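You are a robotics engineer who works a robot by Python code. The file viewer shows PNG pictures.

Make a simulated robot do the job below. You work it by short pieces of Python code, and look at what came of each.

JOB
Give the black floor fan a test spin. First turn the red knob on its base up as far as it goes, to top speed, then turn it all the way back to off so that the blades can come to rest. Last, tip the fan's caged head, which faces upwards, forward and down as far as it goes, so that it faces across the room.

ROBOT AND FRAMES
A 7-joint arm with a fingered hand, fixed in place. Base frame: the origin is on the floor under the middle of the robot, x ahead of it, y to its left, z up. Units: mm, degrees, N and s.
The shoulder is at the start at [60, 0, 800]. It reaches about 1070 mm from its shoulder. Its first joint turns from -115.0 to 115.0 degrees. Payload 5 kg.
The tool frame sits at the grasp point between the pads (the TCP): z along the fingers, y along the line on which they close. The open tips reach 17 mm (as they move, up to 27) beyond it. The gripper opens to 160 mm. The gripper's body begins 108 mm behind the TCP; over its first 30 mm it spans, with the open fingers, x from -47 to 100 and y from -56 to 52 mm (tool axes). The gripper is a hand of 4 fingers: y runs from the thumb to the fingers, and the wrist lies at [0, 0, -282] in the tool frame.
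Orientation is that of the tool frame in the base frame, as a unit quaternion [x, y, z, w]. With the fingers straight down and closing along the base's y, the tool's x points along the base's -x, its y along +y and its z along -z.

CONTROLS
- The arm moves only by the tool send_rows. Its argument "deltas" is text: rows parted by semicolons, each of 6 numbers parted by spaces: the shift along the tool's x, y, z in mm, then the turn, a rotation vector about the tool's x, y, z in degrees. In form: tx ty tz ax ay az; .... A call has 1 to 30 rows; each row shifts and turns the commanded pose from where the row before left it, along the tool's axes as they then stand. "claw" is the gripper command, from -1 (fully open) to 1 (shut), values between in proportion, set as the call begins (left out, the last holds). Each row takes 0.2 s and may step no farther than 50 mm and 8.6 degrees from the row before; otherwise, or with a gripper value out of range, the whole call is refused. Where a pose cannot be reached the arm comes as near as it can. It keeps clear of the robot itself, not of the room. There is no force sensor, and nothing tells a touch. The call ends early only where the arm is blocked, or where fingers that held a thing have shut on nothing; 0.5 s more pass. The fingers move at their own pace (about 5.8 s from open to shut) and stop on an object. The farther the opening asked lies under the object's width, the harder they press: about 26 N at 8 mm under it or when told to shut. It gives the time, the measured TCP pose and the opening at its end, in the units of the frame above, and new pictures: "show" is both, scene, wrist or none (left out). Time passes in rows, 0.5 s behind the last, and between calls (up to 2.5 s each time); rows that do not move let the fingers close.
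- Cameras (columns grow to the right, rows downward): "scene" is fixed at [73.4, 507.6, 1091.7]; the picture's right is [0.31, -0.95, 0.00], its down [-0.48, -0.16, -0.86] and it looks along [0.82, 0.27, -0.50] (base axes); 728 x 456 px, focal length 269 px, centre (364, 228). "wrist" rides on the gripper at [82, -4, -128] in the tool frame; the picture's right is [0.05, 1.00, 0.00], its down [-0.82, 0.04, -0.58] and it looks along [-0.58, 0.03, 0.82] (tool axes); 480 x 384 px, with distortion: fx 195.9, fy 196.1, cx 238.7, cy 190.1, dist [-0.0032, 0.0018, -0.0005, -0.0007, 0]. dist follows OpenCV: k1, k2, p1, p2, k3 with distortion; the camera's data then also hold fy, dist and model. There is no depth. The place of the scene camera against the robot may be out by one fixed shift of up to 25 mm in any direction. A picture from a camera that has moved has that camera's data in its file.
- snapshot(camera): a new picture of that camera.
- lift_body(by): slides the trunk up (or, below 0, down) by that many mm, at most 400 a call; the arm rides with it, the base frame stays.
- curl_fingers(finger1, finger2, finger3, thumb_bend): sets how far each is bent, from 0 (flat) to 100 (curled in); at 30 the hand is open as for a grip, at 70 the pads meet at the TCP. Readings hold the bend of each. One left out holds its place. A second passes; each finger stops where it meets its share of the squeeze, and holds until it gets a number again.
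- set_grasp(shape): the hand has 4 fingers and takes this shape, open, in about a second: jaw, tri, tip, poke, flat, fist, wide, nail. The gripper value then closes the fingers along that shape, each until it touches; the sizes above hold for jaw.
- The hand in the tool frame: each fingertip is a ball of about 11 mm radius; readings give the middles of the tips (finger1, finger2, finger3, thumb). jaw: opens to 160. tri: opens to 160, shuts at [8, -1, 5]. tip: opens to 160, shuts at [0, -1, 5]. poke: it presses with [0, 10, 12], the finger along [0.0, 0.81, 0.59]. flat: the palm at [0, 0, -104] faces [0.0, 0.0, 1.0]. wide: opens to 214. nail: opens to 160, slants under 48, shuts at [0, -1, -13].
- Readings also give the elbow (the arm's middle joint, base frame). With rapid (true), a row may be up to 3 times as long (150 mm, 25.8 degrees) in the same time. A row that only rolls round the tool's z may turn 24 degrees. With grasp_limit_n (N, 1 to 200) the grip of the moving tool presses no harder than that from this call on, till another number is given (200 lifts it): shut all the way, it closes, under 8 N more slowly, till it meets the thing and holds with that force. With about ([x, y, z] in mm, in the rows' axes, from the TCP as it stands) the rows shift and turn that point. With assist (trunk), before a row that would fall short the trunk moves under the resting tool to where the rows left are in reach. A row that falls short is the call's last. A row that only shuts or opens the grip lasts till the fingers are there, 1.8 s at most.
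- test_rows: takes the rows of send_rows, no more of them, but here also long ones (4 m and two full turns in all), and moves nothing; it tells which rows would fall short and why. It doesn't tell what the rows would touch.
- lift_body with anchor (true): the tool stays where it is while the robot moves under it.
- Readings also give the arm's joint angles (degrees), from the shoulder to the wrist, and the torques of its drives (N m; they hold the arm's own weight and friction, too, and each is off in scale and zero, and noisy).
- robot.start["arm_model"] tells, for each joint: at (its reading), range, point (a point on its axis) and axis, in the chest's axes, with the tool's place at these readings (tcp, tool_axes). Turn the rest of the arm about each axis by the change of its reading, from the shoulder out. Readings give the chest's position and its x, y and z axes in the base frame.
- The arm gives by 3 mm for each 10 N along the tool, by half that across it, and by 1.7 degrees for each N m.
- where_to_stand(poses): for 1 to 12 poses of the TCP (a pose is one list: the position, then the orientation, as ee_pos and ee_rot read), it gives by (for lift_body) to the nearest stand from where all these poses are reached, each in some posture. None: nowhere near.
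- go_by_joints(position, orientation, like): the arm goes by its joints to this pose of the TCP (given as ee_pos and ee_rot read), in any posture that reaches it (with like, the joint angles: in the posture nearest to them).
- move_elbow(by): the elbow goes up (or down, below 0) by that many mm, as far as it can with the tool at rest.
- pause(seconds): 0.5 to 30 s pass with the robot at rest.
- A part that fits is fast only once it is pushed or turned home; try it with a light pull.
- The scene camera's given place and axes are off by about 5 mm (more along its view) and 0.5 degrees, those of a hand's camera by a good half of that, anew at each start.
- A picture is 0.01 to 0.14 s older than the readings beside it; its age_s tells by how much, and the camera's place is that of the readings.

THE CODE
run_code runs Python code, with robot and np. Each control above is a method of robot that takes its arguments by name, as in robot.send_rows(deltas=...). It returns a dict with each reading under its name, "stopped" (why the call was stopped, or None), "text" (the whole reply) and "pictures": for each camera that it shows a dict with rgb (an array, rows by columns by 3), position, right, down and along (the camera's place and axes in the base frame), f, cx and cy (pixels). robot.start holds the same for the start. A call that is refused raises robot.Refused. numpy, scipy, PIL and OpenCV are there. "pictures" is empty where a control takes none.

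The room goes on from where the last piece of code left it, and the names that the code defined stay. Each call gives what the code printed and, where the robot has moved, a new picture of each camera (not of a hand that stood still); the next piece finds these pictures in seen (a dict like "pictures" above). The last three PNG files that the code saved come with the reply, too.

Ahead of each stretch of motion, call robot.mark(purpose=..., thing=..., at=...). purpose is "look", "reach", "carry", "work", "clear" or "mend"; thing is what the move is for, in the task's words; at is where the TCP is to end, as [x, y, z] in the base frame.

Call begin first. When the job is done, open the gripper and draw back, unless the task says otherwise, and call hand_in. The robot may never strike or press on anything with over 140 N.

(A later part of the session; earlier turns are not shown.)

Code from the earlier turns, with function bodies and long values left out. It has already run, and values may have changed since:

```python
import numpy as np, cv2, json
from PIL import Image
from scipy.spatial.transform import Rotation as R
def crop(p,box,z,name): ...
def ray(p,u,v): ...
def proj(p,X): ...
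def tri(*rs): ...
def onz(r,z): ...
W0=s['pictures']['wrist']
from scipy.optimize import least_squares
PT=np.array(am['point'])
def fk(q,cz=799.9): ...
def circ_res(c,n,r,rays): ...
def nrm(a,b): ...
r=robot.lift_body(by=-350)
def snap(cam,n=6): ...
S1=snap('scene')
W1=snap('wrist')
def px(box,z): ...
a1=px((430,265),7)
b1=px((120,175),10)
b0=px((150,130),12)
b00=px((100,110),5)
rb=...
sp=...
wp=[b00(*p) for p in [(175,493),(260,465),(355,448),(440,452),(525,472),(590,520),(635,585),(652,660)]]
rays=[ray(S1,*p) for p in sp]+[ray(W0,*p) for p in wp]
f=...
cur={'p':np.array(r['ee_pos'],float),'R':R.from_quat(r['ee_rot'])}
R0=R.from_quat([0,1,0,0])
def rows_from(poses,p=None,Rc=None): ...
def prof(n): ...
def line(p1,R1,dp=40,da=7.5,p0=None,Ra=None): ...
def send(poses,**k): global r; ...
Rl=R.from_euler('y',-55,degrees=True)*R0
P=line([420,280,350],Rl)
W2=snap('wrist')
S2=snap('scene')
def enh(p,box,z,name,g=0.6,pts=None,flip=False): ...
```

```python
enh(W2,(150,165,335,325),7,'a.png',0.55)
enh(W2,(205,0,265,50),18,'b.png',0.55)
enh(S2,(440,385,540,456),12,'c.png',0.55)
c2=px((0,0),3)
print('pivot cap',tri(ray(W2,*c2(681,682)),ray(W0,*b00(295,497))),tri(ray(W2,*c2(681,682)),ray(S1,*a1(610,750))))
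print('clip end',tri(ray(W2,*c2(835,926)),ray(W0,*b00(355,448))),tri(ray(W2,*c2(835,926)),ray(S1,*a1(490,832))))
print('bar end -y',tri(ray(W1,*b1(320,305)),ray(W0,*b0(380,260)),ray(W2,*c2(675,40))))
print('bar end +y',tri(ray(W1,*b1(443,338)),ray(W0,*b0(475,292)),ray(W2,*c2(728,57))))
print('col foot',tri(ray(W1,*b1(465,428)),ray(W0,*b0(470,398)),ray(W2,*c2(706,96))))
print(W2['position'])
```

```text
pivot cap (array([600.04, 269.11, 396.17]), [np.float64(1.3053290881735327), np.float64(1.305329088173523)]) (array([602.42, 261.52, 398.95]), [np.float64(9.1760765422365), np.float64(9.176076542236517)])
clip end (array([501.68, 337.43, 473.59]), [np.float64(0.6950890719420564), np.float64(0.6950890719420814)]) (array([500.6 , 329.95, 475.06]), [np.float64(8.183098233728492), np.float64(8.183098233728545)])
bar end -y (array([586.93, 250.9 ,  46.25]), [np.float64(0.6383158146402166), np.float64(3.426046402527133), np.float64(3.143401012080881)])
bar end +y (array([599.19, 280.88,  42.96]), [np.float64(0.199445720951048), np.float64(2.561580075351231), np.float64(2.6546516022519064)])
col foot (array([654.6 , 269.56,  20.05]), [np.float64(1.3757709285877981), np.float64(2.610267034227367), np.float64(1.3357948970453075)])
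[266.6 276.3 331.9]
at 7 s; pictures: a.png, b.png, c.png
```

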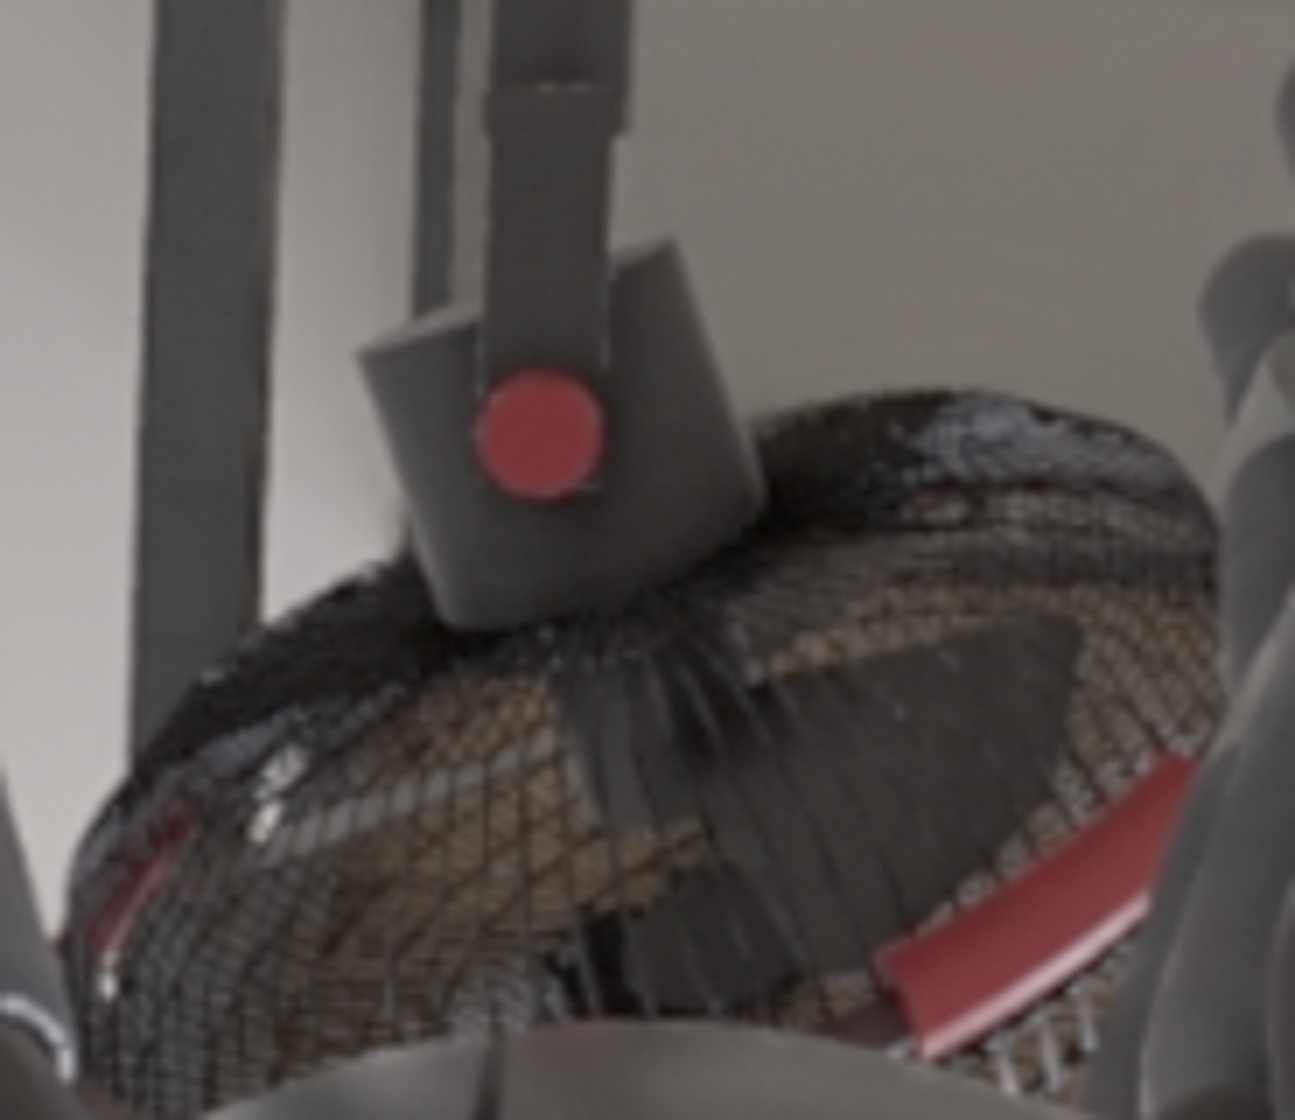

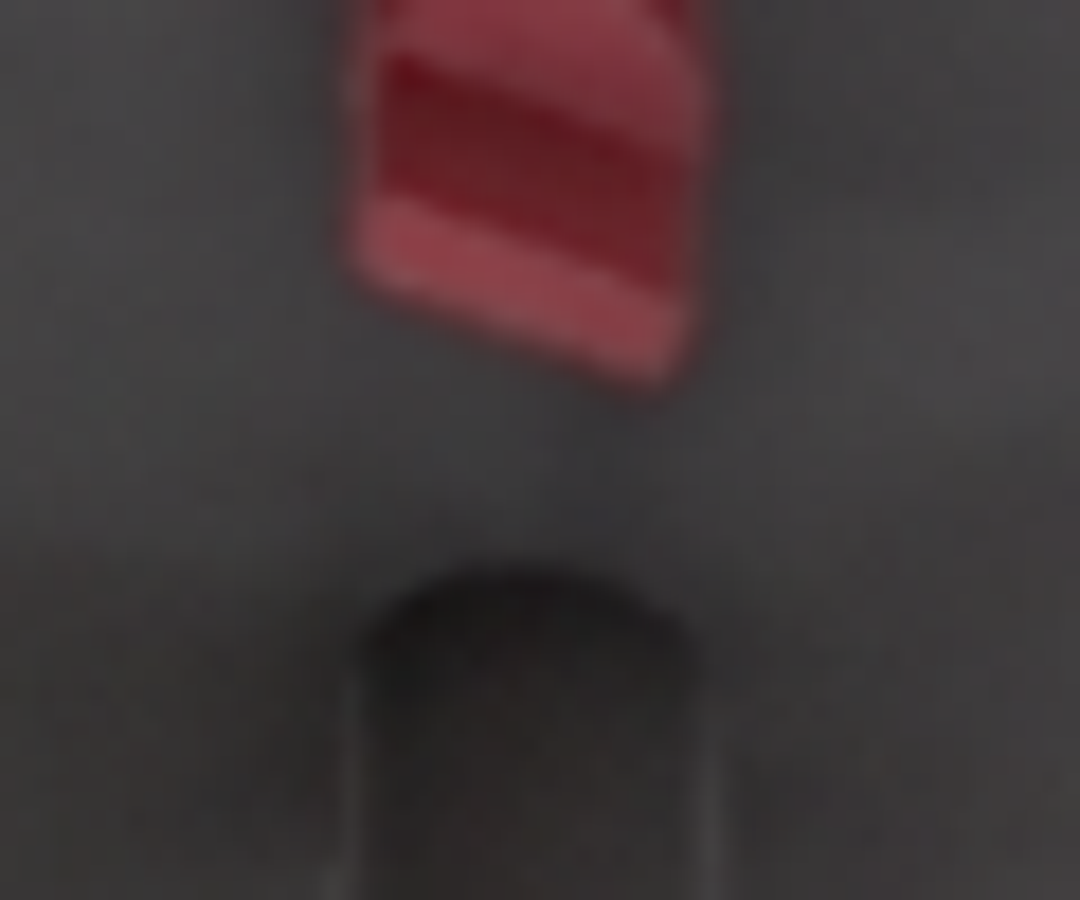

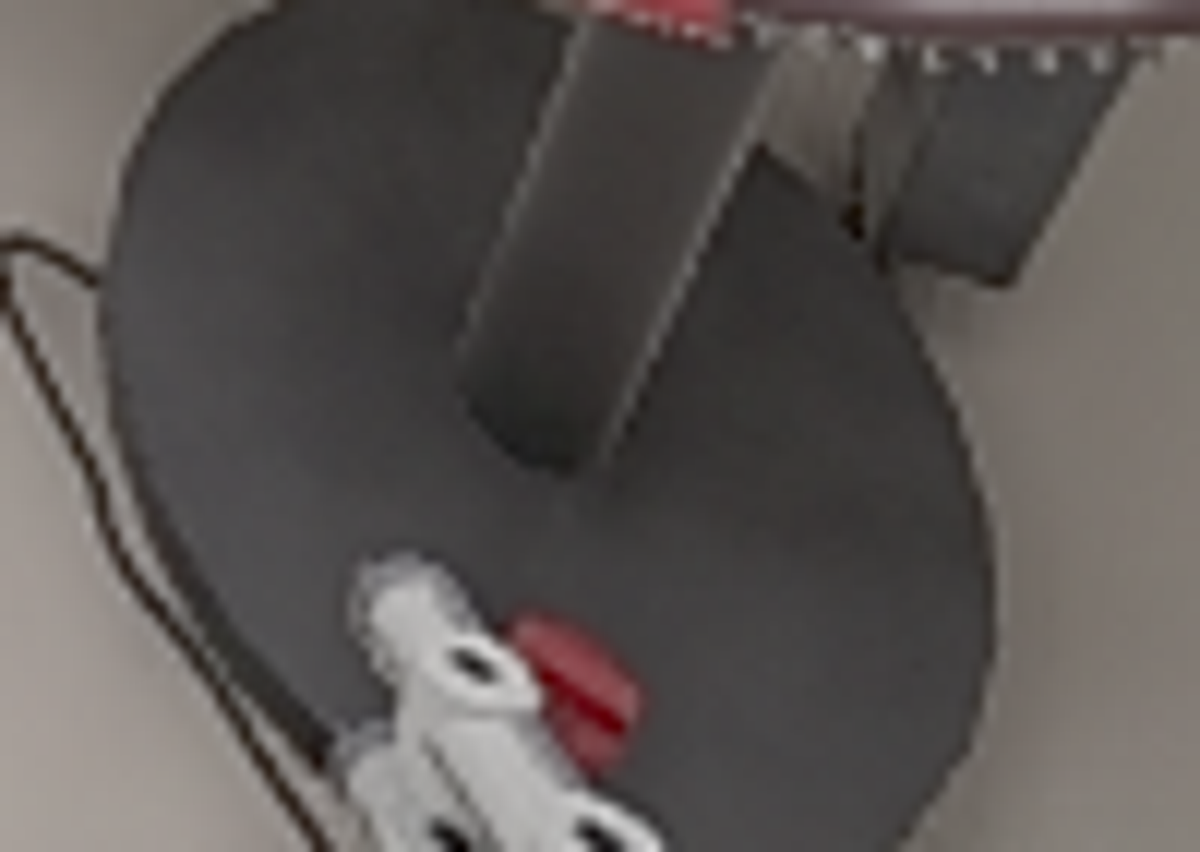

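```python
FX,FY,PZ=670.,269.,397.
def head_pts(tilt):
    prof_=[(45,45),(80,47),(110,50),(135,56),(155,66),(168,80),(178,98),(168,116),(155,128),(135,138),(100,145),(50,150),(0,152),(48,0),(48,-42),(48,25),(48,-20),(25,-42)]
    a=np.radians(np.arange(0,360,4));t=np.radians(tilt)
    n=np.array([0,np.sin(t),np.cos(t)]);e=np.array([0,np.cos(t),-np.sin(t)]);ex=np.array([1.,0,0])
    return np.vstack([np.array([FX,FY,PZ])+h*n+rr*(np.cos(a)[:,None]*ex+np.sin(a)[:,None]*e) for rr,h in prof_])
a=np.radians(np.arange(0,360,20))
col=np.vstack([np.c_[FX+19*np.cos(a),FY+19*np.sin(a),0*a+z] for z in range(20,310,8)])
yoke=np.array([[x,y,z] for x in (604,736) for y in (251,260,269,278,287) for z in range(305,415,6)]+[[x,y,305] for x in range(604,737,8) for y in (251,287)]+[[599,269+16*np.cos(b),397+16*np.sin(b)] for b in a])
enh(W2,(120,0,360,330),4,'a.png',0.55,pts=np.vstack([head_pts(24)[::2],col[::7],yoke]))
def segd(P,a,b):
    d=b-a;t=np.clip((P-a)@d/(d@d),0,1);return np.linalg.norm(P-a-t[:,None]*d,axis=1).min()
def elbow_of(w,sw,cz=449.7):
    sh=np.array([59.,1,cz]);L1=np.linalg.norm(PT[3]-PT[1]);L2=np.linalg.norm(PT[5]-PT[3])
    d=w-sh;D=np.linalg.norm(d);u=d/D;x=(D*D+L1*L1-L2*L2)/2/D;h=np.sqrt(max(0,L1*L1-x*x))
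    up=np.array([0,0,1.])-u*u[2];up/=np.linalg.norm(up);left=np.cross(up,u)
    return sh+u*x+h*(up*np.cos(np.radians(sw))+left*np.sin(np.radians(sw)))
def Rk(az,lean): return R.from_euler('z',az-180,degrees=True)*R.from_euler('y',-lean,degrees=True)*R0
K=np.array([594,267,45.]);H=head_pts(24)
for lean in (18,25):
  for az in (280,250,220,180,140,110,90,70):
    Rr=Rk(az,lean);w=K+Rr.apply([0,0,-282]);o=[]
    for sw in (-60,-30,0,30,45,60):
        e=elbow_of(w,sw);o.append((round(segd(H,w,e)-50),round(segd(yoke,w,e)-50)))
    print(lean,az,w,o)
print(elbow_of(K+Rk(250,22).apply([0,0,-282]),45),elbow_of(cur['p']+cur['R'].apply([0,0,-282]),0))
```

```text
18 280 [609.13 181.18 313.2 ] [(26, 20), (25, 20), (22, 20), (19, 18), (19, 15), (21, 13)]
18 250 [564.2  185.11 313.2 ] [(45, 27), (45, 27), (42, 27), (34, 27), (43, 27), (45, 27)]
18 220 [527.24 210.99 313.2 ] [(62, 37), (62, 37), (44, 37), (45, 37), (58, 37), (62, 37)]
18 180 [506.86 267.   313.2 ] [(73, 47), (48, 47), (34, 47), (48, 47), (61, 47), (73, 47)]
18 140 [527.24 323.01 313.2 ] [(54, 33), (19, 35), (13, 35), (33, 35), (45, 35), (56, 35)]
18 110 [564.2  348.89 313.2 ] [(35, 9), (2, 16), (-6, 24), (13, 24), (26, 24), (38, 24)]
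18 90 [594.   354.14 313.2 ] [(15, -13), (-3, -3), (-17, 12), (0, 18), (13, 18), (27, 18)]
18 70 [623.8  348.89 313.2 ] [(-8, -36), (-3, -25), (-22, -8), (-10, 6), (4, 9), (18, 11)]
25 280 [614.7  149.63 300.58] [(53, 51), (53, 51), (47, 51), (30, 46), (35, 41), (42, 37)]
25 250 [553.24 155.01 300.58] [(76, 59), (76, 59), (63, 59), (49, 59), (57, 59), (74, 58)]
25 220 [502.7  190.39 300.58] [(95, 68), (95, 68), (64, 68), (66, 68), (79, 68), (95, 68)]
25 180 [474.82 267.   300.58] [(100, 79), (64, 79), (53, 79), (73, 79), (88, 79), (99, 79)]
25 140 [502.7  343.61 300.58] [(61, 60), (27, 65), (28, 66), (54, 66), (67, 66), (76, 66)]
25 110 [553.24 378.99 300.58] [(39, 27), (3, 40), (3, 54), (28, 55), (41, 55), (52, 55)]
25 90 [594.   386.18 300.58] [(29, 1), (-2, 16), (-11, 36), (10, 48), (23, 49), (36, 50)]
25 70 [634.76 378.99 300.58] [(2, -27), (-1, -12), (-16, 10), (-2, 28), (11, 33), (24, 36)]
[290.8  288.46 571.43] [102.51  94.37 824.63]
at 7 s; pictures: a.png
```

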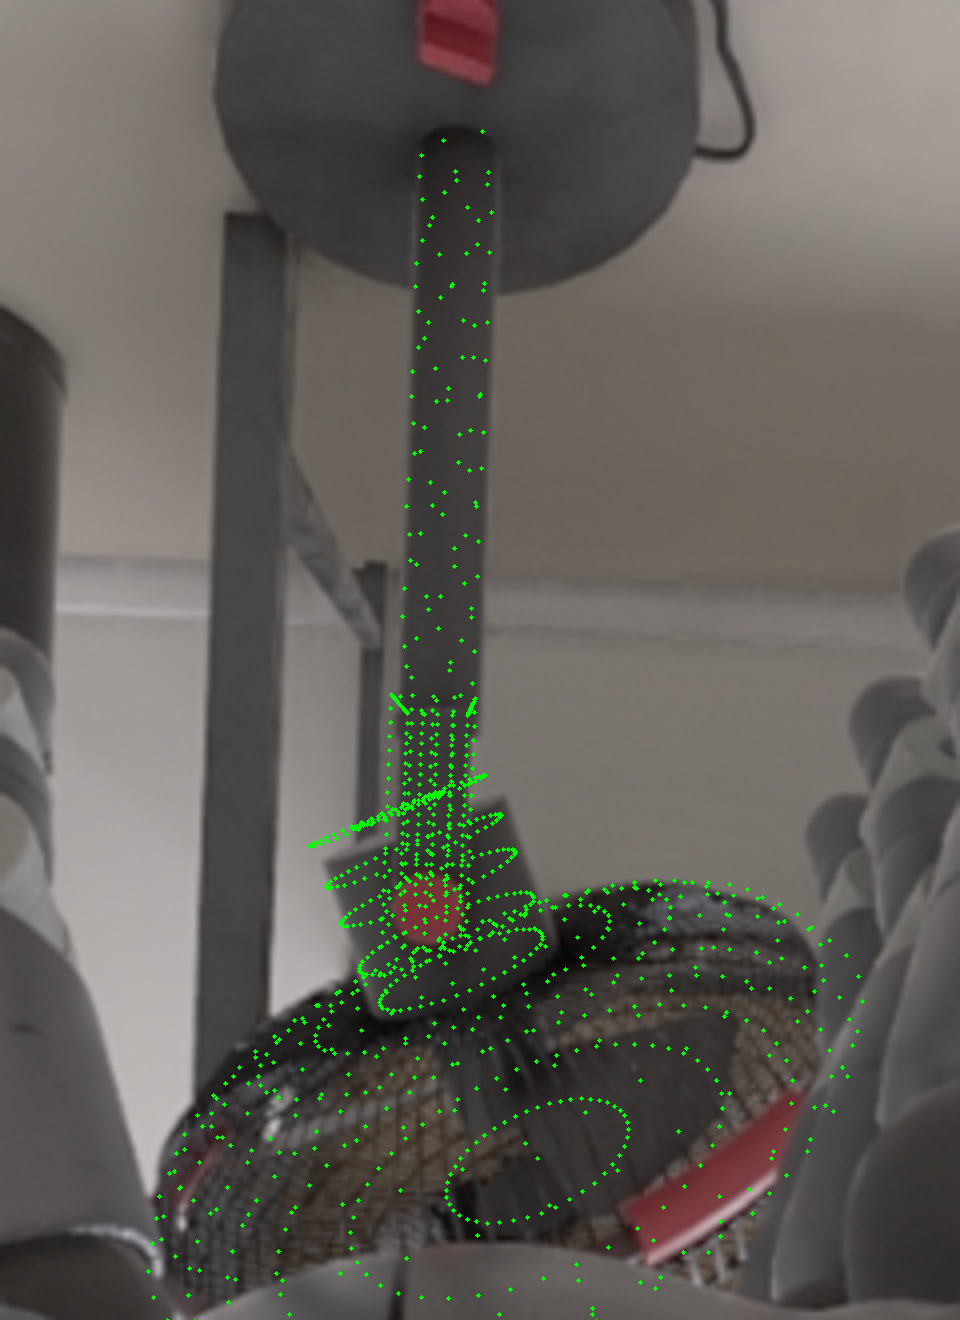

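```python
def clear(P,sw=0,H=H):
    for p,Rr in P:
        w=p+Rr.apply([0,0,-282]);e=elbow_of(w,sw);F=np.vstack([H,yoke,col])
        print(p,w,'fore',round(segd(F,w,e)-50),'hand',round(segd(F,w,p+Rr.apply([0,0,-110]))-57))
Rg=Rk(250,25)
pre=K+Rg.apply([0,0,-50])
P=line(pre,Rg,dp=25,da=6)
clear(P);print(len(P),robot.test_rows(deltas=rows_from(P))['text'])
```

```text
[424.98 279.02 317.99] [196.32 272.4  482.91] fore 247 hand 133
[434.93 277.06 303.98] [211.79 257.56 475.3 ] fore 234 hand 129
[447.38 274.61 286.47] [232.63 239.79 465.89] fore 217 hand 127
[459.83 272.15 268.96] [255.06 223.04 456.53] fore 200 hand 126
[472.27 269.7  251.44] [279.   207.44 447.13] fore 184 hand 125
[484.72 267.25 233.93] [304.32 193.11 437.61] fore 168 hand 126
[497.16 264.8  216.41] [330.91 180.18 427.89] fore 154 hand 116
[509.61 262.35 198.9 ] [358.62 168.74 417.91] fore 139 hand 100
[522.05 259.89 181.39] [387.32 158.88 407.59] fore 125 hand 85
[534.5  257.44 163.87] [416.84 150.67 396.85] fore 111 hand 74
[546.95 254.99 146.36] [447.02 144.16 385.64] fore 99 hand 65
[559.39 252.54 128.85] [477.69 139.4  373.89] fore 87 hand 58
[571.84 250.09 111.33] [508.67 136.41 361.55] fore 77 hand 51
[581.79 248.12  97.32] [533.56 135.29 351.22] fore 70 hand 45
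[586.77 247.14  90.32] [546.01 135.15 345.89] fore 67 hand 43
15 every row is in reach
fingertips at the last pose, as now bent (base frame): [[493.0, 256.0, 72.0], [503.0, 281.0, 85.0], [512.0, 307.0, 98.0], [673.0, 218.0, 87.0]]
at 7 s; pictures: scene, wrist
```

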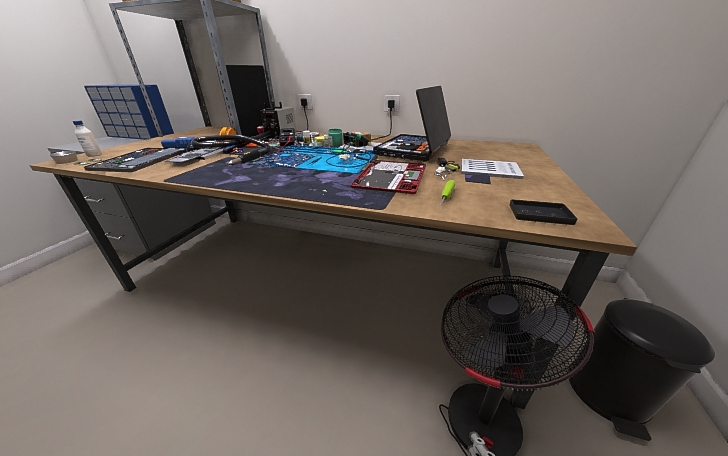

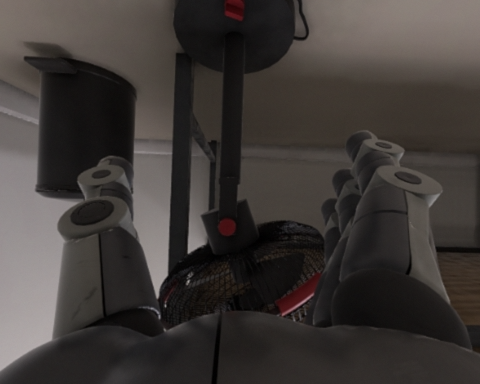

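```python
robot.mark(purpose="reach",thing="red knob on the fan's base",at=[float(round(v)) for v in pre])
print(robot.set_grasp(shape='tip')['fingertips'])
send(line(pre,Rg,dp=20,da=5),claw=0.55)
W3=snap('wrist');S3=snap('scene')
enh(W3,(0,0,480,384),3,'a.png',0.6,pts=[K])
```

```text
[[29.9, 124.2, -14.7], [0.7, 89.9, 6.4], [-29.9, 124.6, -14.2], [0.6, -93.3, 3.9]]
clock: 12.5
ee_pos: [585.8, 247.5, 89.1]
ee_rot: [-0.558, 0.801, 0.123, 0.177]
grip_width: 35.9
shape: tip
bend: [1.0, 61.0, 1.0, 61.0]
fingertips: [[29.9, 125.4, -14.3], [0.7, 26.8, 5.7], [-29.7, 125.5, -14.6], [-0.1, -30.6, 4.4]]
joint angles: [1.2, 48.6, 20.3, 109.4, -146.3, -14.1, 5.6]
joint torques: [-0.28, -25.19, 6.45, -6.19, 0.37, 0.08, -0.12]
elbow: [376.7, 6.2, 678.4]
joints allow a turn about the tool's z of: [190.0, -190.0]
trunk travel left (down, up): [-59.0, 931.0]
chest position: [-1.0, 0.9, 449.7]
chest axes: [[1.0, 0.0, -0.0001], [0.0, 1.0, -0.0001], [0.0001, 0.0001, 1.0]]
stopped None
err [-0.97  0.36 -1.22] [-0.1   0.01 -0.28]
at 12 s; pictures: scene, wrist, a.png
```

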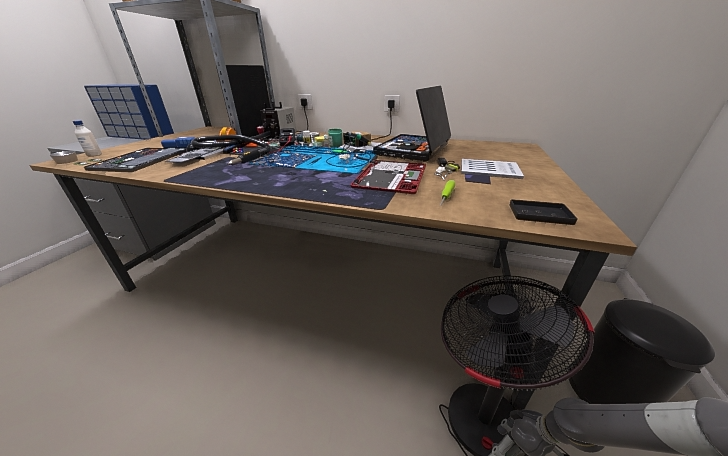

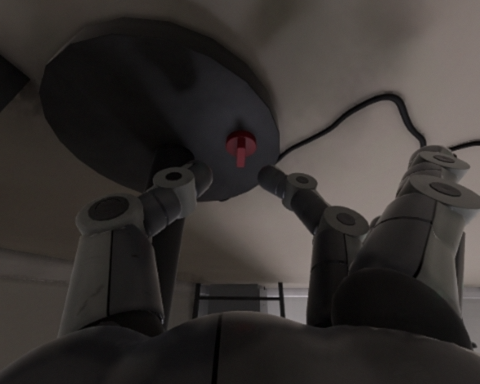

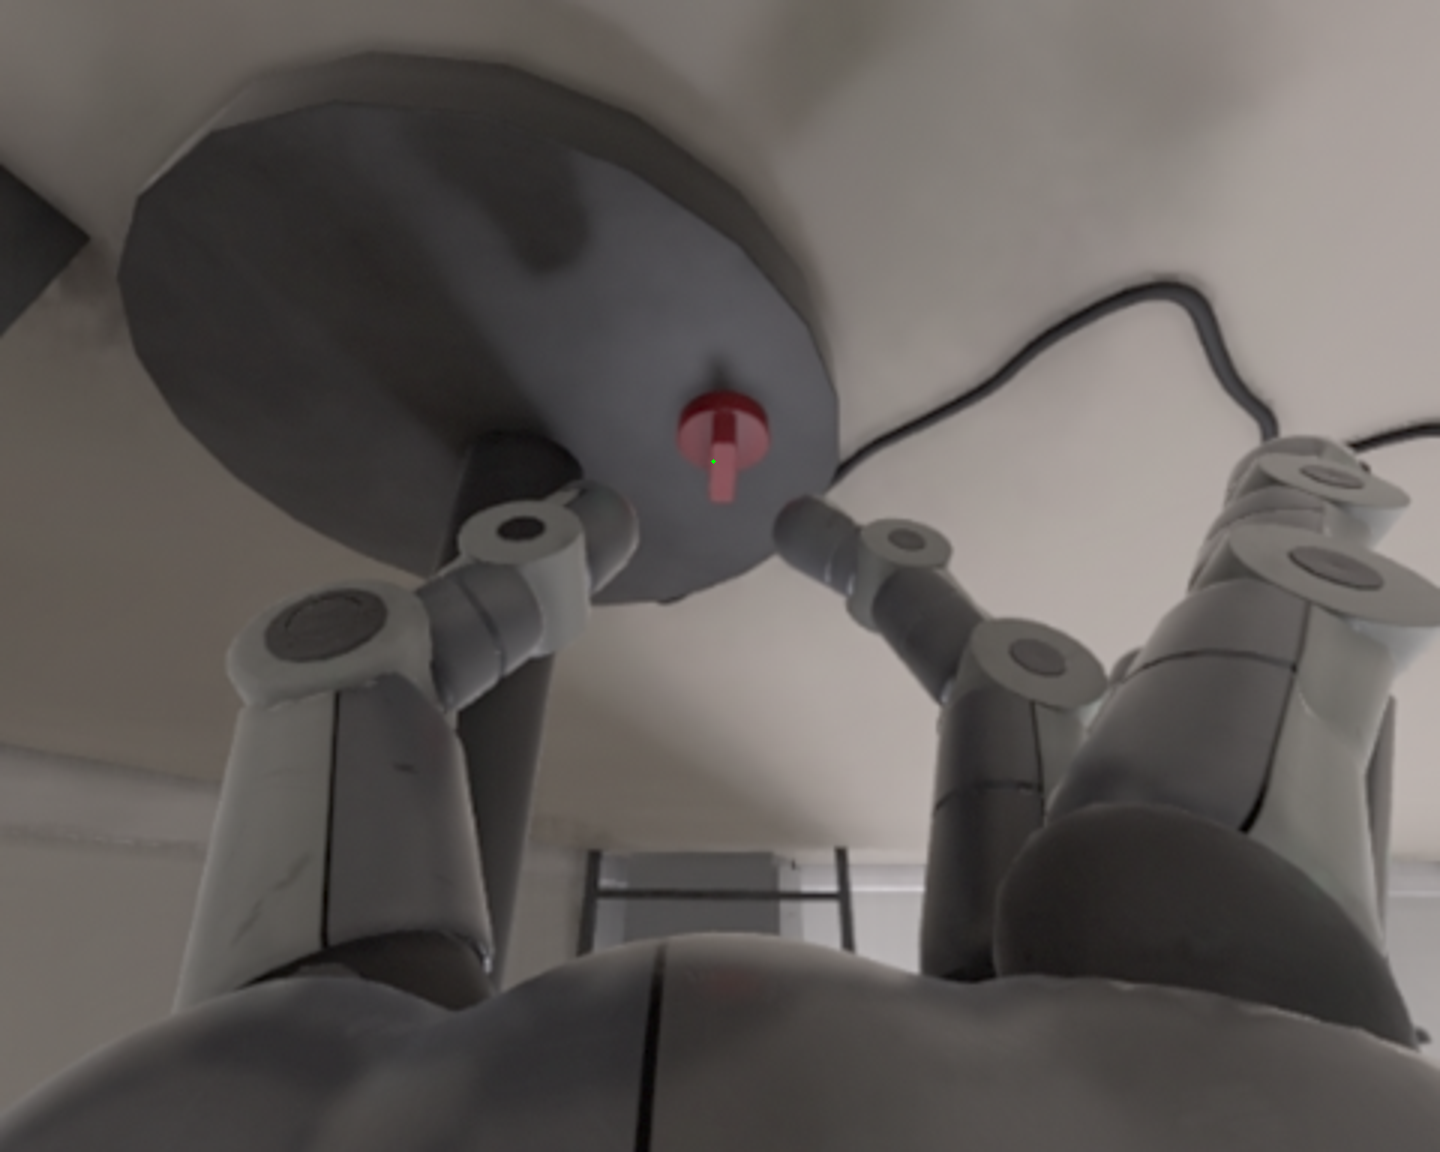

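```python
r3=r
def tips(r): return np.array(r['ee_pos'])+R.from_quat(r['ee_rot']).apply(np.array(r['fingertips']))
def sph(c,p,rad=11):
    d=c-p['position'];d/=np.linalg.norm(d);e1=np.cross(d,[0,0,1.]);e1/=np.linalg.norm(e1);e2=np.cross(d,e1)
    a=np.radians(np.arange(0,360,15));return c+rad*(np.cos(a)[:,None]*e1+np.sin(a)[:,None]*e2)
T=tips(r)
enh(W3,(180,115,290,205),12,'a.png',0.6,pts=np.vstack([sph(T[1],W3),sph(T[3],W3,13)]))
enh(W1,(145,190,175,220),30,'b.png',0.6)
enh(W0,(174,139,198,163),36,'c.png',0.6)
```

```text
at 12 s; pictures: a.png, b.png, c.png
```

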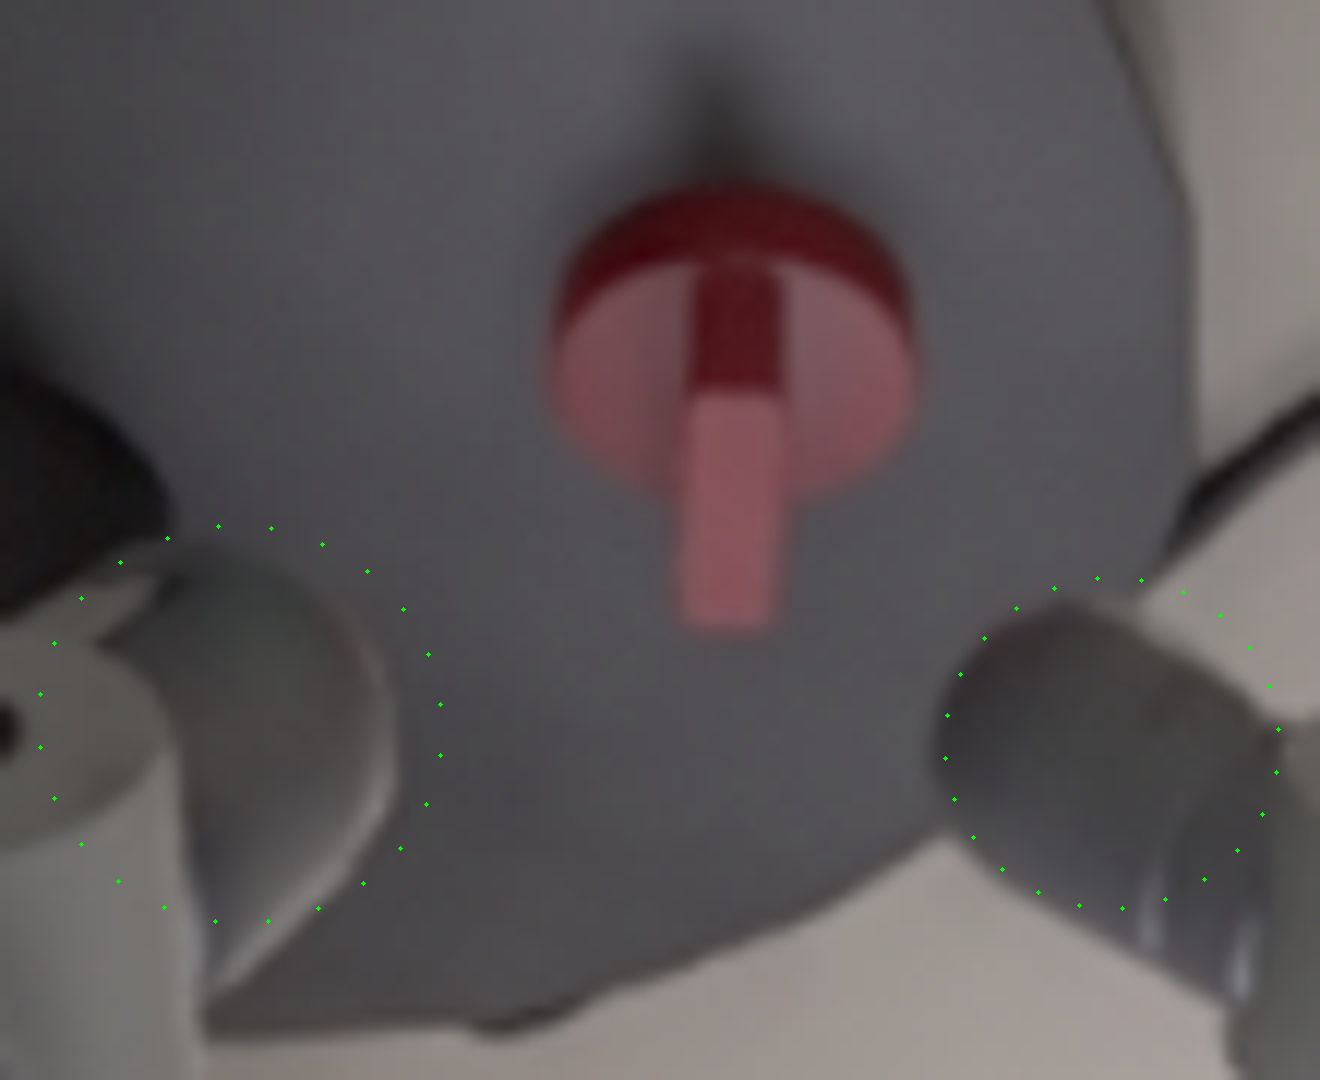

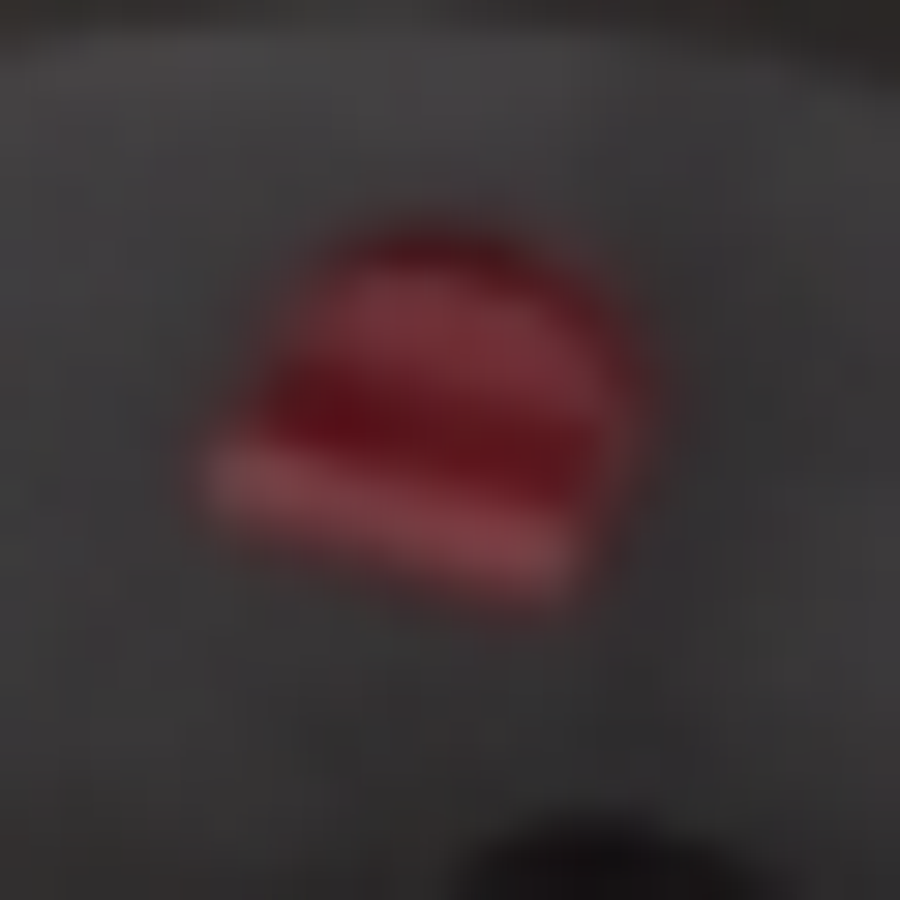

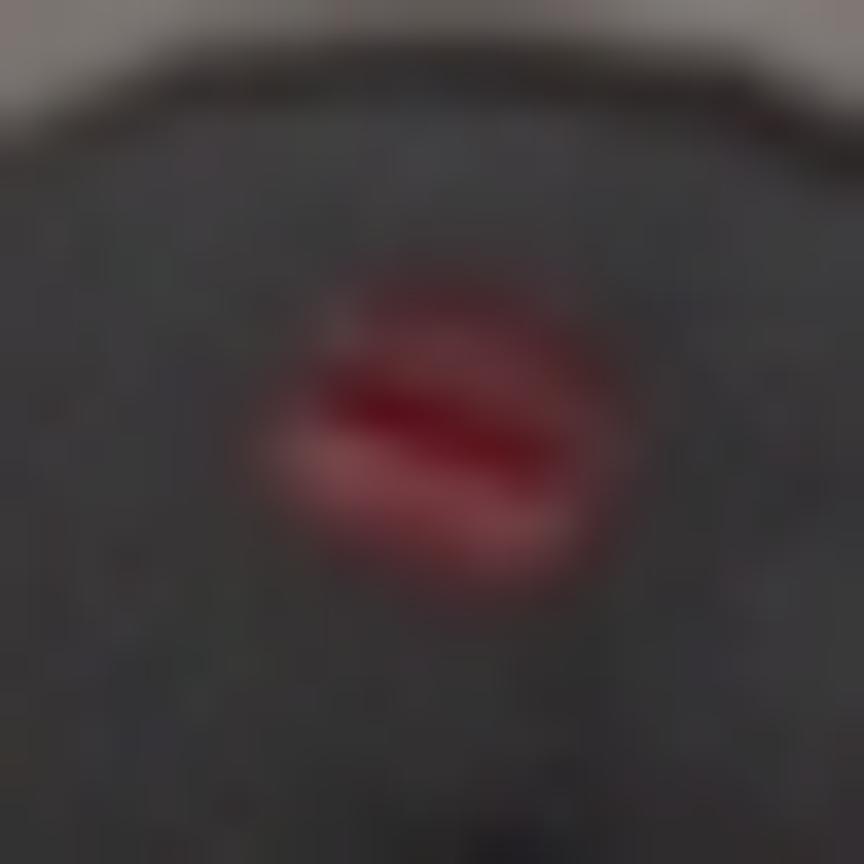

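```python
def adj(p,x):
    q=dict(p);M=np.c_[p['right'],p['down'],p['along']]
    q['position']=p['position']+M@x[3:6];M=M@R.from_rotvec(np.radians(x[:3])).as_matrix()
    q['right'],q['down'],q['along']=M.T;return q
d0=px((174,139),36);d1=px((145,190),30);d2=px((205,0),18);d3=px((180,115),12)
Ws=[W0,W1,W2,W3]
obsA=[d0(265,445),d1(200,470),d2(362,232),d3(736,390)];obsB=[d0(565,548),d1(585,570),d2(685,348),d3(726,634)]
bot=[(0,b0(*p)) for p in [(250,182),(420,115),(560,137),(680,205)]]+[(1,b1(*p)) for p in [(160,190),(280,120),(400,103),(550,128),(660,172),(780,258)]]+[(3,c2(*p)) for p in [(252,83),(372,52),(507,63),(636,114),(738,188),(806,277)]]
top=[(3,c2(*p)) for p in [(118,280),(138,195),(213,131),(335,100),(620,163),(736,243),(805,325),(838,400),(135,345),(178,412)]]+[(2,c2(*p)) for p in [(520,70),(545,145),(600,197),(780,210),(850,165),(885,90)]]+[(1,b1(*p)) for p in [(400,148),(540,728),(720,690),(830,580)]]+[(0,b0(*p)) for p in [(530,700),(700,635),(785,490),(145,380)]]
tipobs=proj(W3,T[[1,3]])+[-0.9,0]
def res(x):
    C=[adj(w,x) for w in Ws];k=x[6:9];u=np.array([np.cos(np.radians(x[9])),np.sin(np.radians(x[9])),0]);o=[]
    for c,a_,b_ in zip(C,obsA,obsB): o+=list(proj(c,k+u*x[10])[0]-a_)+list(proj(c,k-u*x[10])[0]-b_)
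    o+=[v*.3 for v in circ_res(np.array([x[11],x[12],0]),nrm(0,0),x[13],[ray(C[i],*p) for i,p in bot])]
    o+=[v*.3 for v in circ_res(np.array([x[11],x[12],x[14]]),nrm(0,0),x[13],[ray(C[i],*p) for i,p in top])]
    o+=list(proj(C[2],x[15:18])[0]-c2(681,682))+list(proj(C[0],x[15:18])[0]-b00(295,497))
    o+=list((proj(C[3],T[[1,3]])-tipobs).ravel()*.5)
    o+=list(x[:3]/.35*.5)+list(x[3:6]/2.5*.5)
    return o
f=least_squares(res,[0,0,0,0,0,0,594,267,43,250,16,670,269,117,22,600,269,397]);print(f.x,f.cost,f.fun[:16]);XC=f.x[:6]
C3=adj(W3,XC);kt=f.x[6:9];u=np.array([np.cos(np.radians(f.x[9])),np.sin(np.radians(f.x[9])),0])
for z in range(18,36,2): print(z,(proj(C3,[*(kt+u*f.x[10])[:2],z])[0]-(180,115))*12)
print(onz(ray(C3,*d3(688,400)),kt[2]),onz(ray(C3,*d3(786,400)),kt[2]))
print(onz(ray(C3,*obsA[3]),kt[2]),onz(ray(C3,*obsB[3]),kt[2]))
```

```text
[ -0.08   0.46   0.25   0.17  -0.25   0.68 590.59 272.81  46.75 251.94
  15.94 669.71 273.17 118.35  24.42 599.75 272.9  395.49] 5.298313793807653 [ 0.64 -0.31 -0.09 -0.64  0.71  0.2  -0.03  0.06 -0.29  0.4   0.05  0.61
  0.18 -0.45  0.19 -0.12]
18 [740.16 121.3 ]
20 [740.02 138.36]
22 [739.89 155.6 ]
24 [739.76 173.01]
26 [739.62 190.61]
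28 [739.49 208.4 ]
30 [739.35 226.37]
32 [739.21 244.53]
34 [739.06 262.89]
[589.86 258.22  46.75] [582.58 260.35  46.75]
[585.97 258.18  46.75] [595.78 288.13  46.75]
at 12 s; pictures: none, as the robot has not moved
```

```python
FY=273.;PZ=395.5;col[:,1]+=4;yoke[:,1]+=4;H=head_pts(23)
KC=np.array([590.8,273.0,43.8]);PIN=np.array([0.3,-1.5,5.2])
def kp(az,lean=25): 
    Rr=Rk(az,lean);return KC-Rr.apply(PIN),Rr
robot.mark(purpose="reach",thing="red knob on the fan's base",at=[float(round(v)) for v in kp(252)[0]])
r=robot.move_elbow(by=-130);print(r['text'])
cur.update(p=np.array(r['ee_pos'],float),R=R.from_quat(r['ee_rot']))
if np.linalg.norm(cur['p']-pre)<6:
    send(line(*kp(252),dp=14),claw=0.72)
    W4=snap('wrist');enh(W4,(160,115,310,225),8,'a.png',0.6)
    print(tips(r))
```

```text
clock: 15.8
ee_pos: [585.5, 248.0, 89.1]
ee_rot: [-0.559, 0.801, 0.123, 0.176]
grip_width: 35.9
shape: tip
bend: [1.0, 61.0, 1.0, 61.0]
fingertips: [[29.9, 125.4, -14.3], [0.7, 26.8, 5.7], [-29.7, 125.5, -14.6], [-0.1, -30.6, 4.4]]
joint angles: [-63.1, 72.1, -61.2, 109.4, -51.0, -80.6, -7.5]
joint torques: [0.22, -24.23, -12.46, -3.29, 1.1, -0.16, -0.06]
elbow: [259.1, 318.1, 553.1]
trunk travel left (down, up): [-59.0, 931.0]
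chest position: [-0.2, 0.9, 450.4]
chest axes: [[1.0, 0.0, -0.0001], [0.0, 1.0, -0.0002], [0.0001, 0.0002, 1.0]]
clock: 17.3
ee_pos: [590.1, 270.5, 49.1]
ee_rot: [-0.576, 0.788, 0.126, 0.177]
grip_width: 22.8
shape: tip
bend: [3.0, 64.0, 3.0, 64.0]
fingertips: [[29.5, 122.2, -12.0], [0.4, 21.8, 6.8], [-30.0, 122.2, -11.6], [0.6, -24.4, 4.5]]
joint angles: [-62.5, 76.3, -57.8, 105.2, -48.2, -78.6, -9.5]
joint torques: [0.34, -24.37, -12.54, -3.91, 1.19, -0.31, -0.15]
elbow: [267.7, 320.8, 523.0]
joints allow a turn about the tool's z of: [200.0, -150.0]
trunk travel left (down, up): [-59.0, 931.0]
chest position: [0.4, -1.1, 450.5]
chest axes: [[1.0, 0.0, -0.0001], [0.0, 1.0, -0.0002], [0.0001, 0.0002, 1.0]]
stopped None
err [ 1.32 -1.13  0.46] [-0.   -0.32  0.26]
[[464.03 277.43  46.8 ]
 [570.14 279.53  42.66]
 [480.37 328.96  71.68]
 [613.78 264.36  44.9 ]]
at 17 s; pictures: scene, wrist, a.png
```

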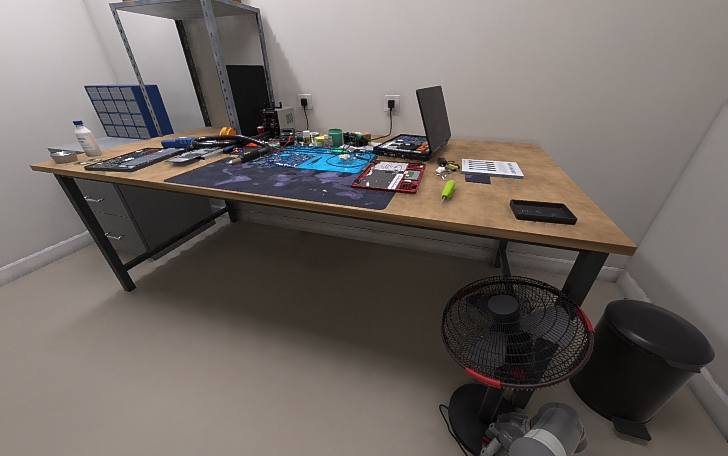

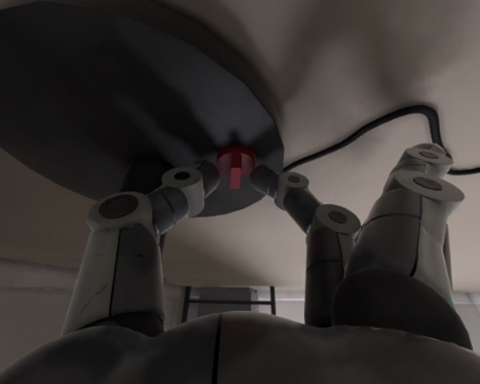

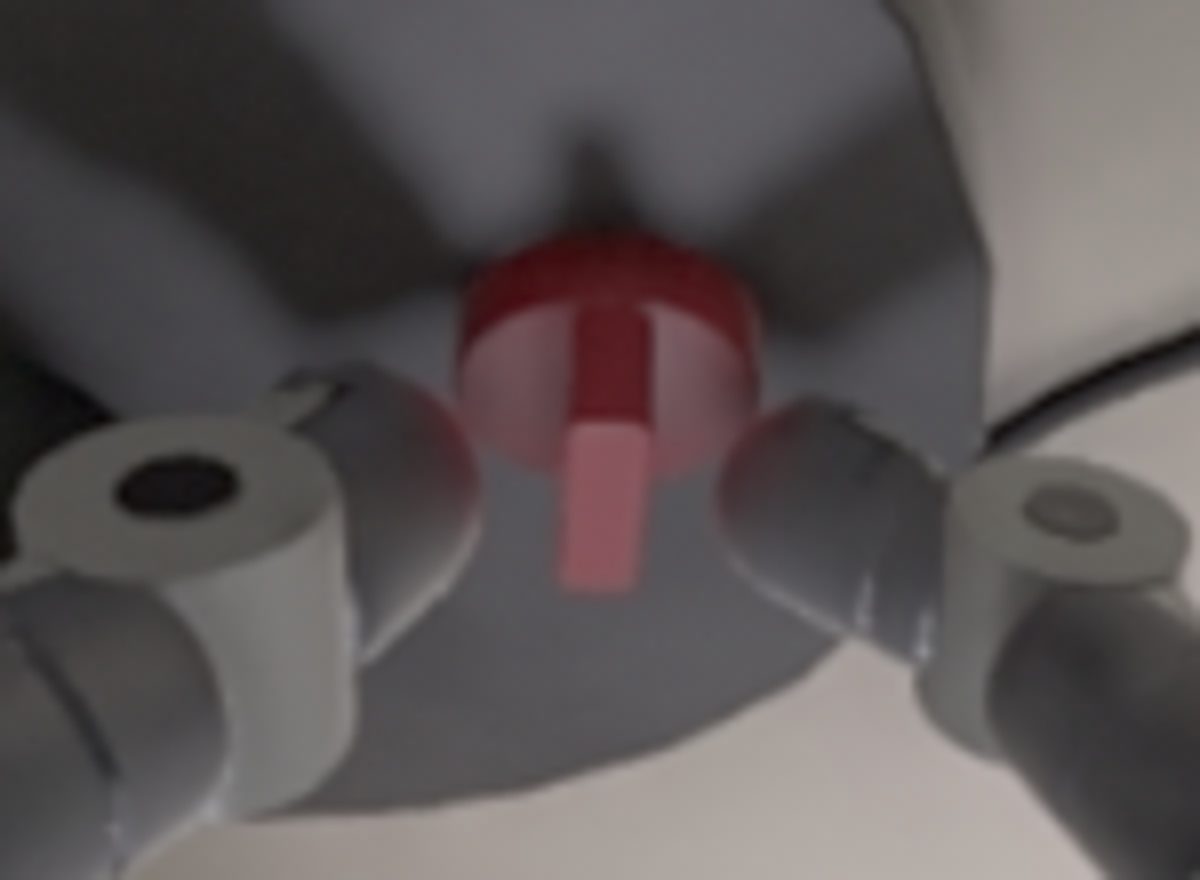

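```python
C4=adj(W4,XC);e4=px((160,115),8)
print(onz(ray(C4,*e4(608,422)),46.75),onz(ray(C4,*e4(598,596)),46.75))
print(onz(ray(C4,*e4(458,385)),33.5),onz(ray(C4,*e4(760,400)),33.5),onz(ray(C3,*d3(550,370)),33.5),onz(ray(C3,*d3(920,385)),33.5))
print(tri(ray(C4,*e4(608,422)),ray(C3,*obsA[3])),tri(ray(C4,*e4(598,596)),ray(C3,*obsB[3])))
def knob_pts(az,c=(590.8,273.0)):
    u=np.array([np.cos(np.radians(az)),np.sin(np.radians(az)),0]);v=np.array([-u[1],u[0],0]);c=np.array([*c,0.])
    a=np.radians(np.arange(0,360,15))
    return np.vstack([[c+u*i+v*j+[0,0,46.75] for i in np.linspace(-16,16,9) for j in(-4,4)],c+np.c_[16*np.cos(a),16*np.sin(a),0*a+33.5]])
T=tips(r)
enh(C4,(160,115,310,225),8,'a.png',0.6,pts=np.vstack([knob_pts(252),sph(T[1],C4),sph(T[3],C4),T[[1,3]]]))
```

```text
[586.09 258.15  46.75] [595.49 288.05  46.75]
[604.26 266.01  33.5 ] [575.24 275.5   33.5 ] [604.6  265.45  33.5 ] [575.06 276.01  33.5 ]
(array([586.04, 258.2 ,  46.72]), [np.float64(0.06145173409798739), np.float64(0.06145173409828651)]) (array([595.79, 288.61,  46.4 ]), [np.float64(0.1316118852857716), np.float64(0.13161188528555334)])
at 17 s; pictures: a.png
```

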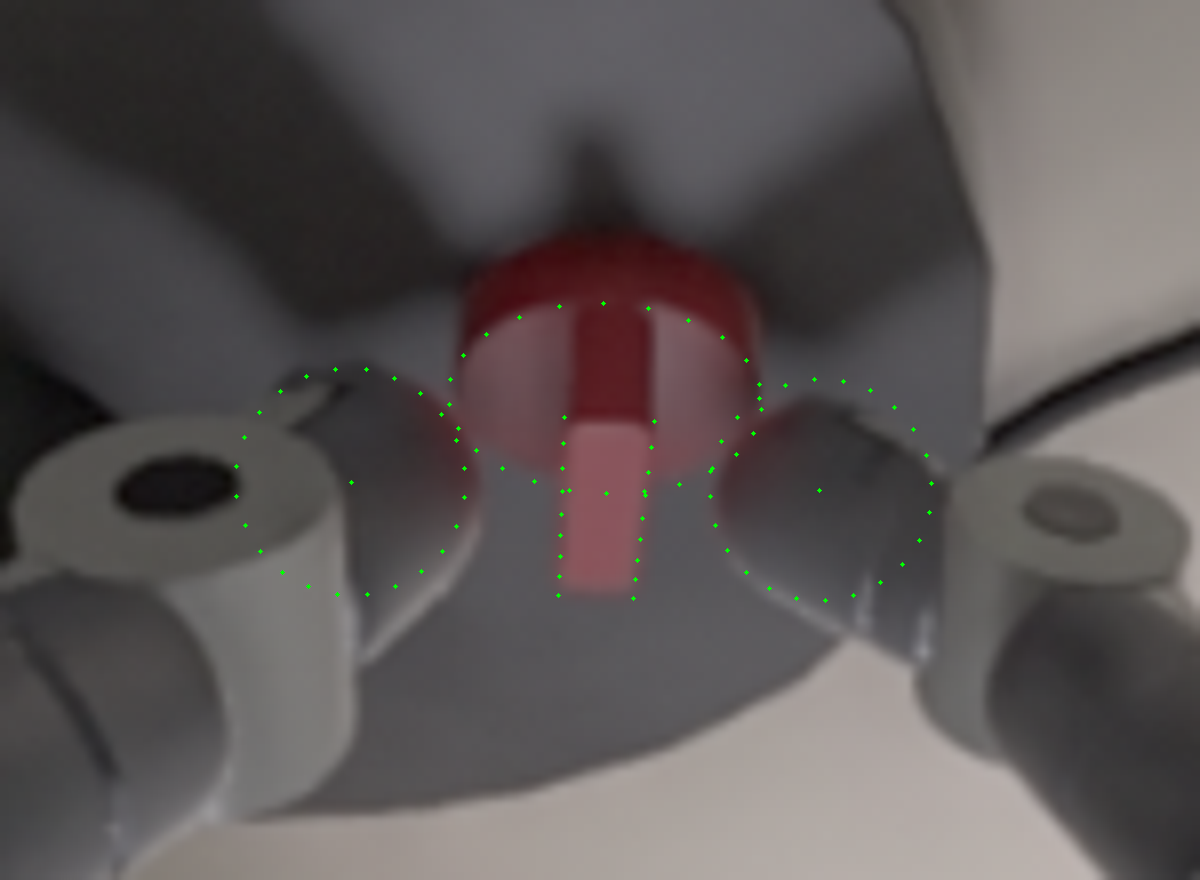

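```python
robot.mark(purpose="work",thing="red knob: turn it up to top speed",at=[float(round(v)) for v in kp(232)[0]])
send([(cur['p'],cur['R'])],claw=1,grasp_limit_n=15)
def arc(a0,a1,step=6,lean=25):
    n=1
    while np.diff(np.r_[0,prof(n)]).max()*abs(a1-a0)>step:n+=1
    return [kp(a0+(a1-a0)*t,lean) for t in prof(n)]
def look(az):
    global W,S
    W=adj(snap('wrist'),XC);S=robot.snapshot(camera='scene')['pictures']['scene']
    enh(W,(175,125,295,215),9,'a.png',0.6,pts=knob_pts(az));enh(S,(430,265,610,455),4,'b.png',0.55)
    print(tips(r))
if 3<r['grip_width']<12:
    send(arc(252,232,5));look(232)
else: look(252)
```

```text
clock: 18.8
ee_pos: [589.7, 270.9, 49.0]
ee_rot: [-0.575, 0.789, 0.129, 0.173]
grip_width: 9.6
shape: tip
bend: [12.0, 67.0, 12.0, 69.0]
fingertips: [[29.9, 112.7, -6.1], [-0.8, 16.7, 5.1], [-29.8, 112.9, -6.1], [0.6, -14.9, 4.1]]
joint angles: [-62.1, 76.2, -57.7, 104.8, -48.7, -78.9, -8.9]
joint torques: [0.48, -25.4, -12.94, -3.73, 1.6, 0.22, -0.07]
elbow: [264.4, 318.4, 522.7]
joints allow a turn about the tool's z of: [200.0, -150.0]
trunk travel left (down, up): [-59.0, 931.0]
chest position: [0.4, -1.1, 450.5]
chest axes: [[1.0, 0.0, -0.0001], [0.0, 1.0, -0.0002], [0.0001, 0.0002, 1.0]]
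stopped None
err [ 0.92 -0.73  0.36] [0.01 0.27 0.23]
clock: 20.3
ee_pos: [589.2, 271.4, 49.4]
ee_rot: [-0.428, 0.878, 0.098, 0.193]
grip_width: 9.1
shape: tip
bend: [27.0, 67.0, 27.0, 69.0]
fingertips: [[30.7, 94.4, 4.1], [-0.8, 16.7, 5.1], [-30.1, 95.3, 4.0], [0.9, -14.9, 3.2]]
joint angles: [-67.4, 74.5, -56.9, 110.2, -46.4, -67.7, 2.9]
joint torques: [0.52, -24.43, -13.29, -3.12, 1.68, 0.22, -0.21]
elbow: [238.0, 337.9, 531.2]
joints allow a turn about the tool's z of: [360.0, -140.0]
trunk travel left (down, up): [-59.0, 931.0]
chest position: [0.6, 0.8, 449.5]
chest axes: [[1.0, -0.0001, -0.0001], [0.0001, 1.0, -0.0002], [0.0001, 0.0002, 1.0]]
stopped None
err [ 0.77 -1.01  0.76] [0.23 0.32 0.06]
[[498.62 308.93  33.36]
 [577.78 283.96  45.23]
 [531.9  352.8   59.14]
 [601.26 262.68  46.02]]
at 20 s; pictures: scene, wrist, a.png, b.png
```

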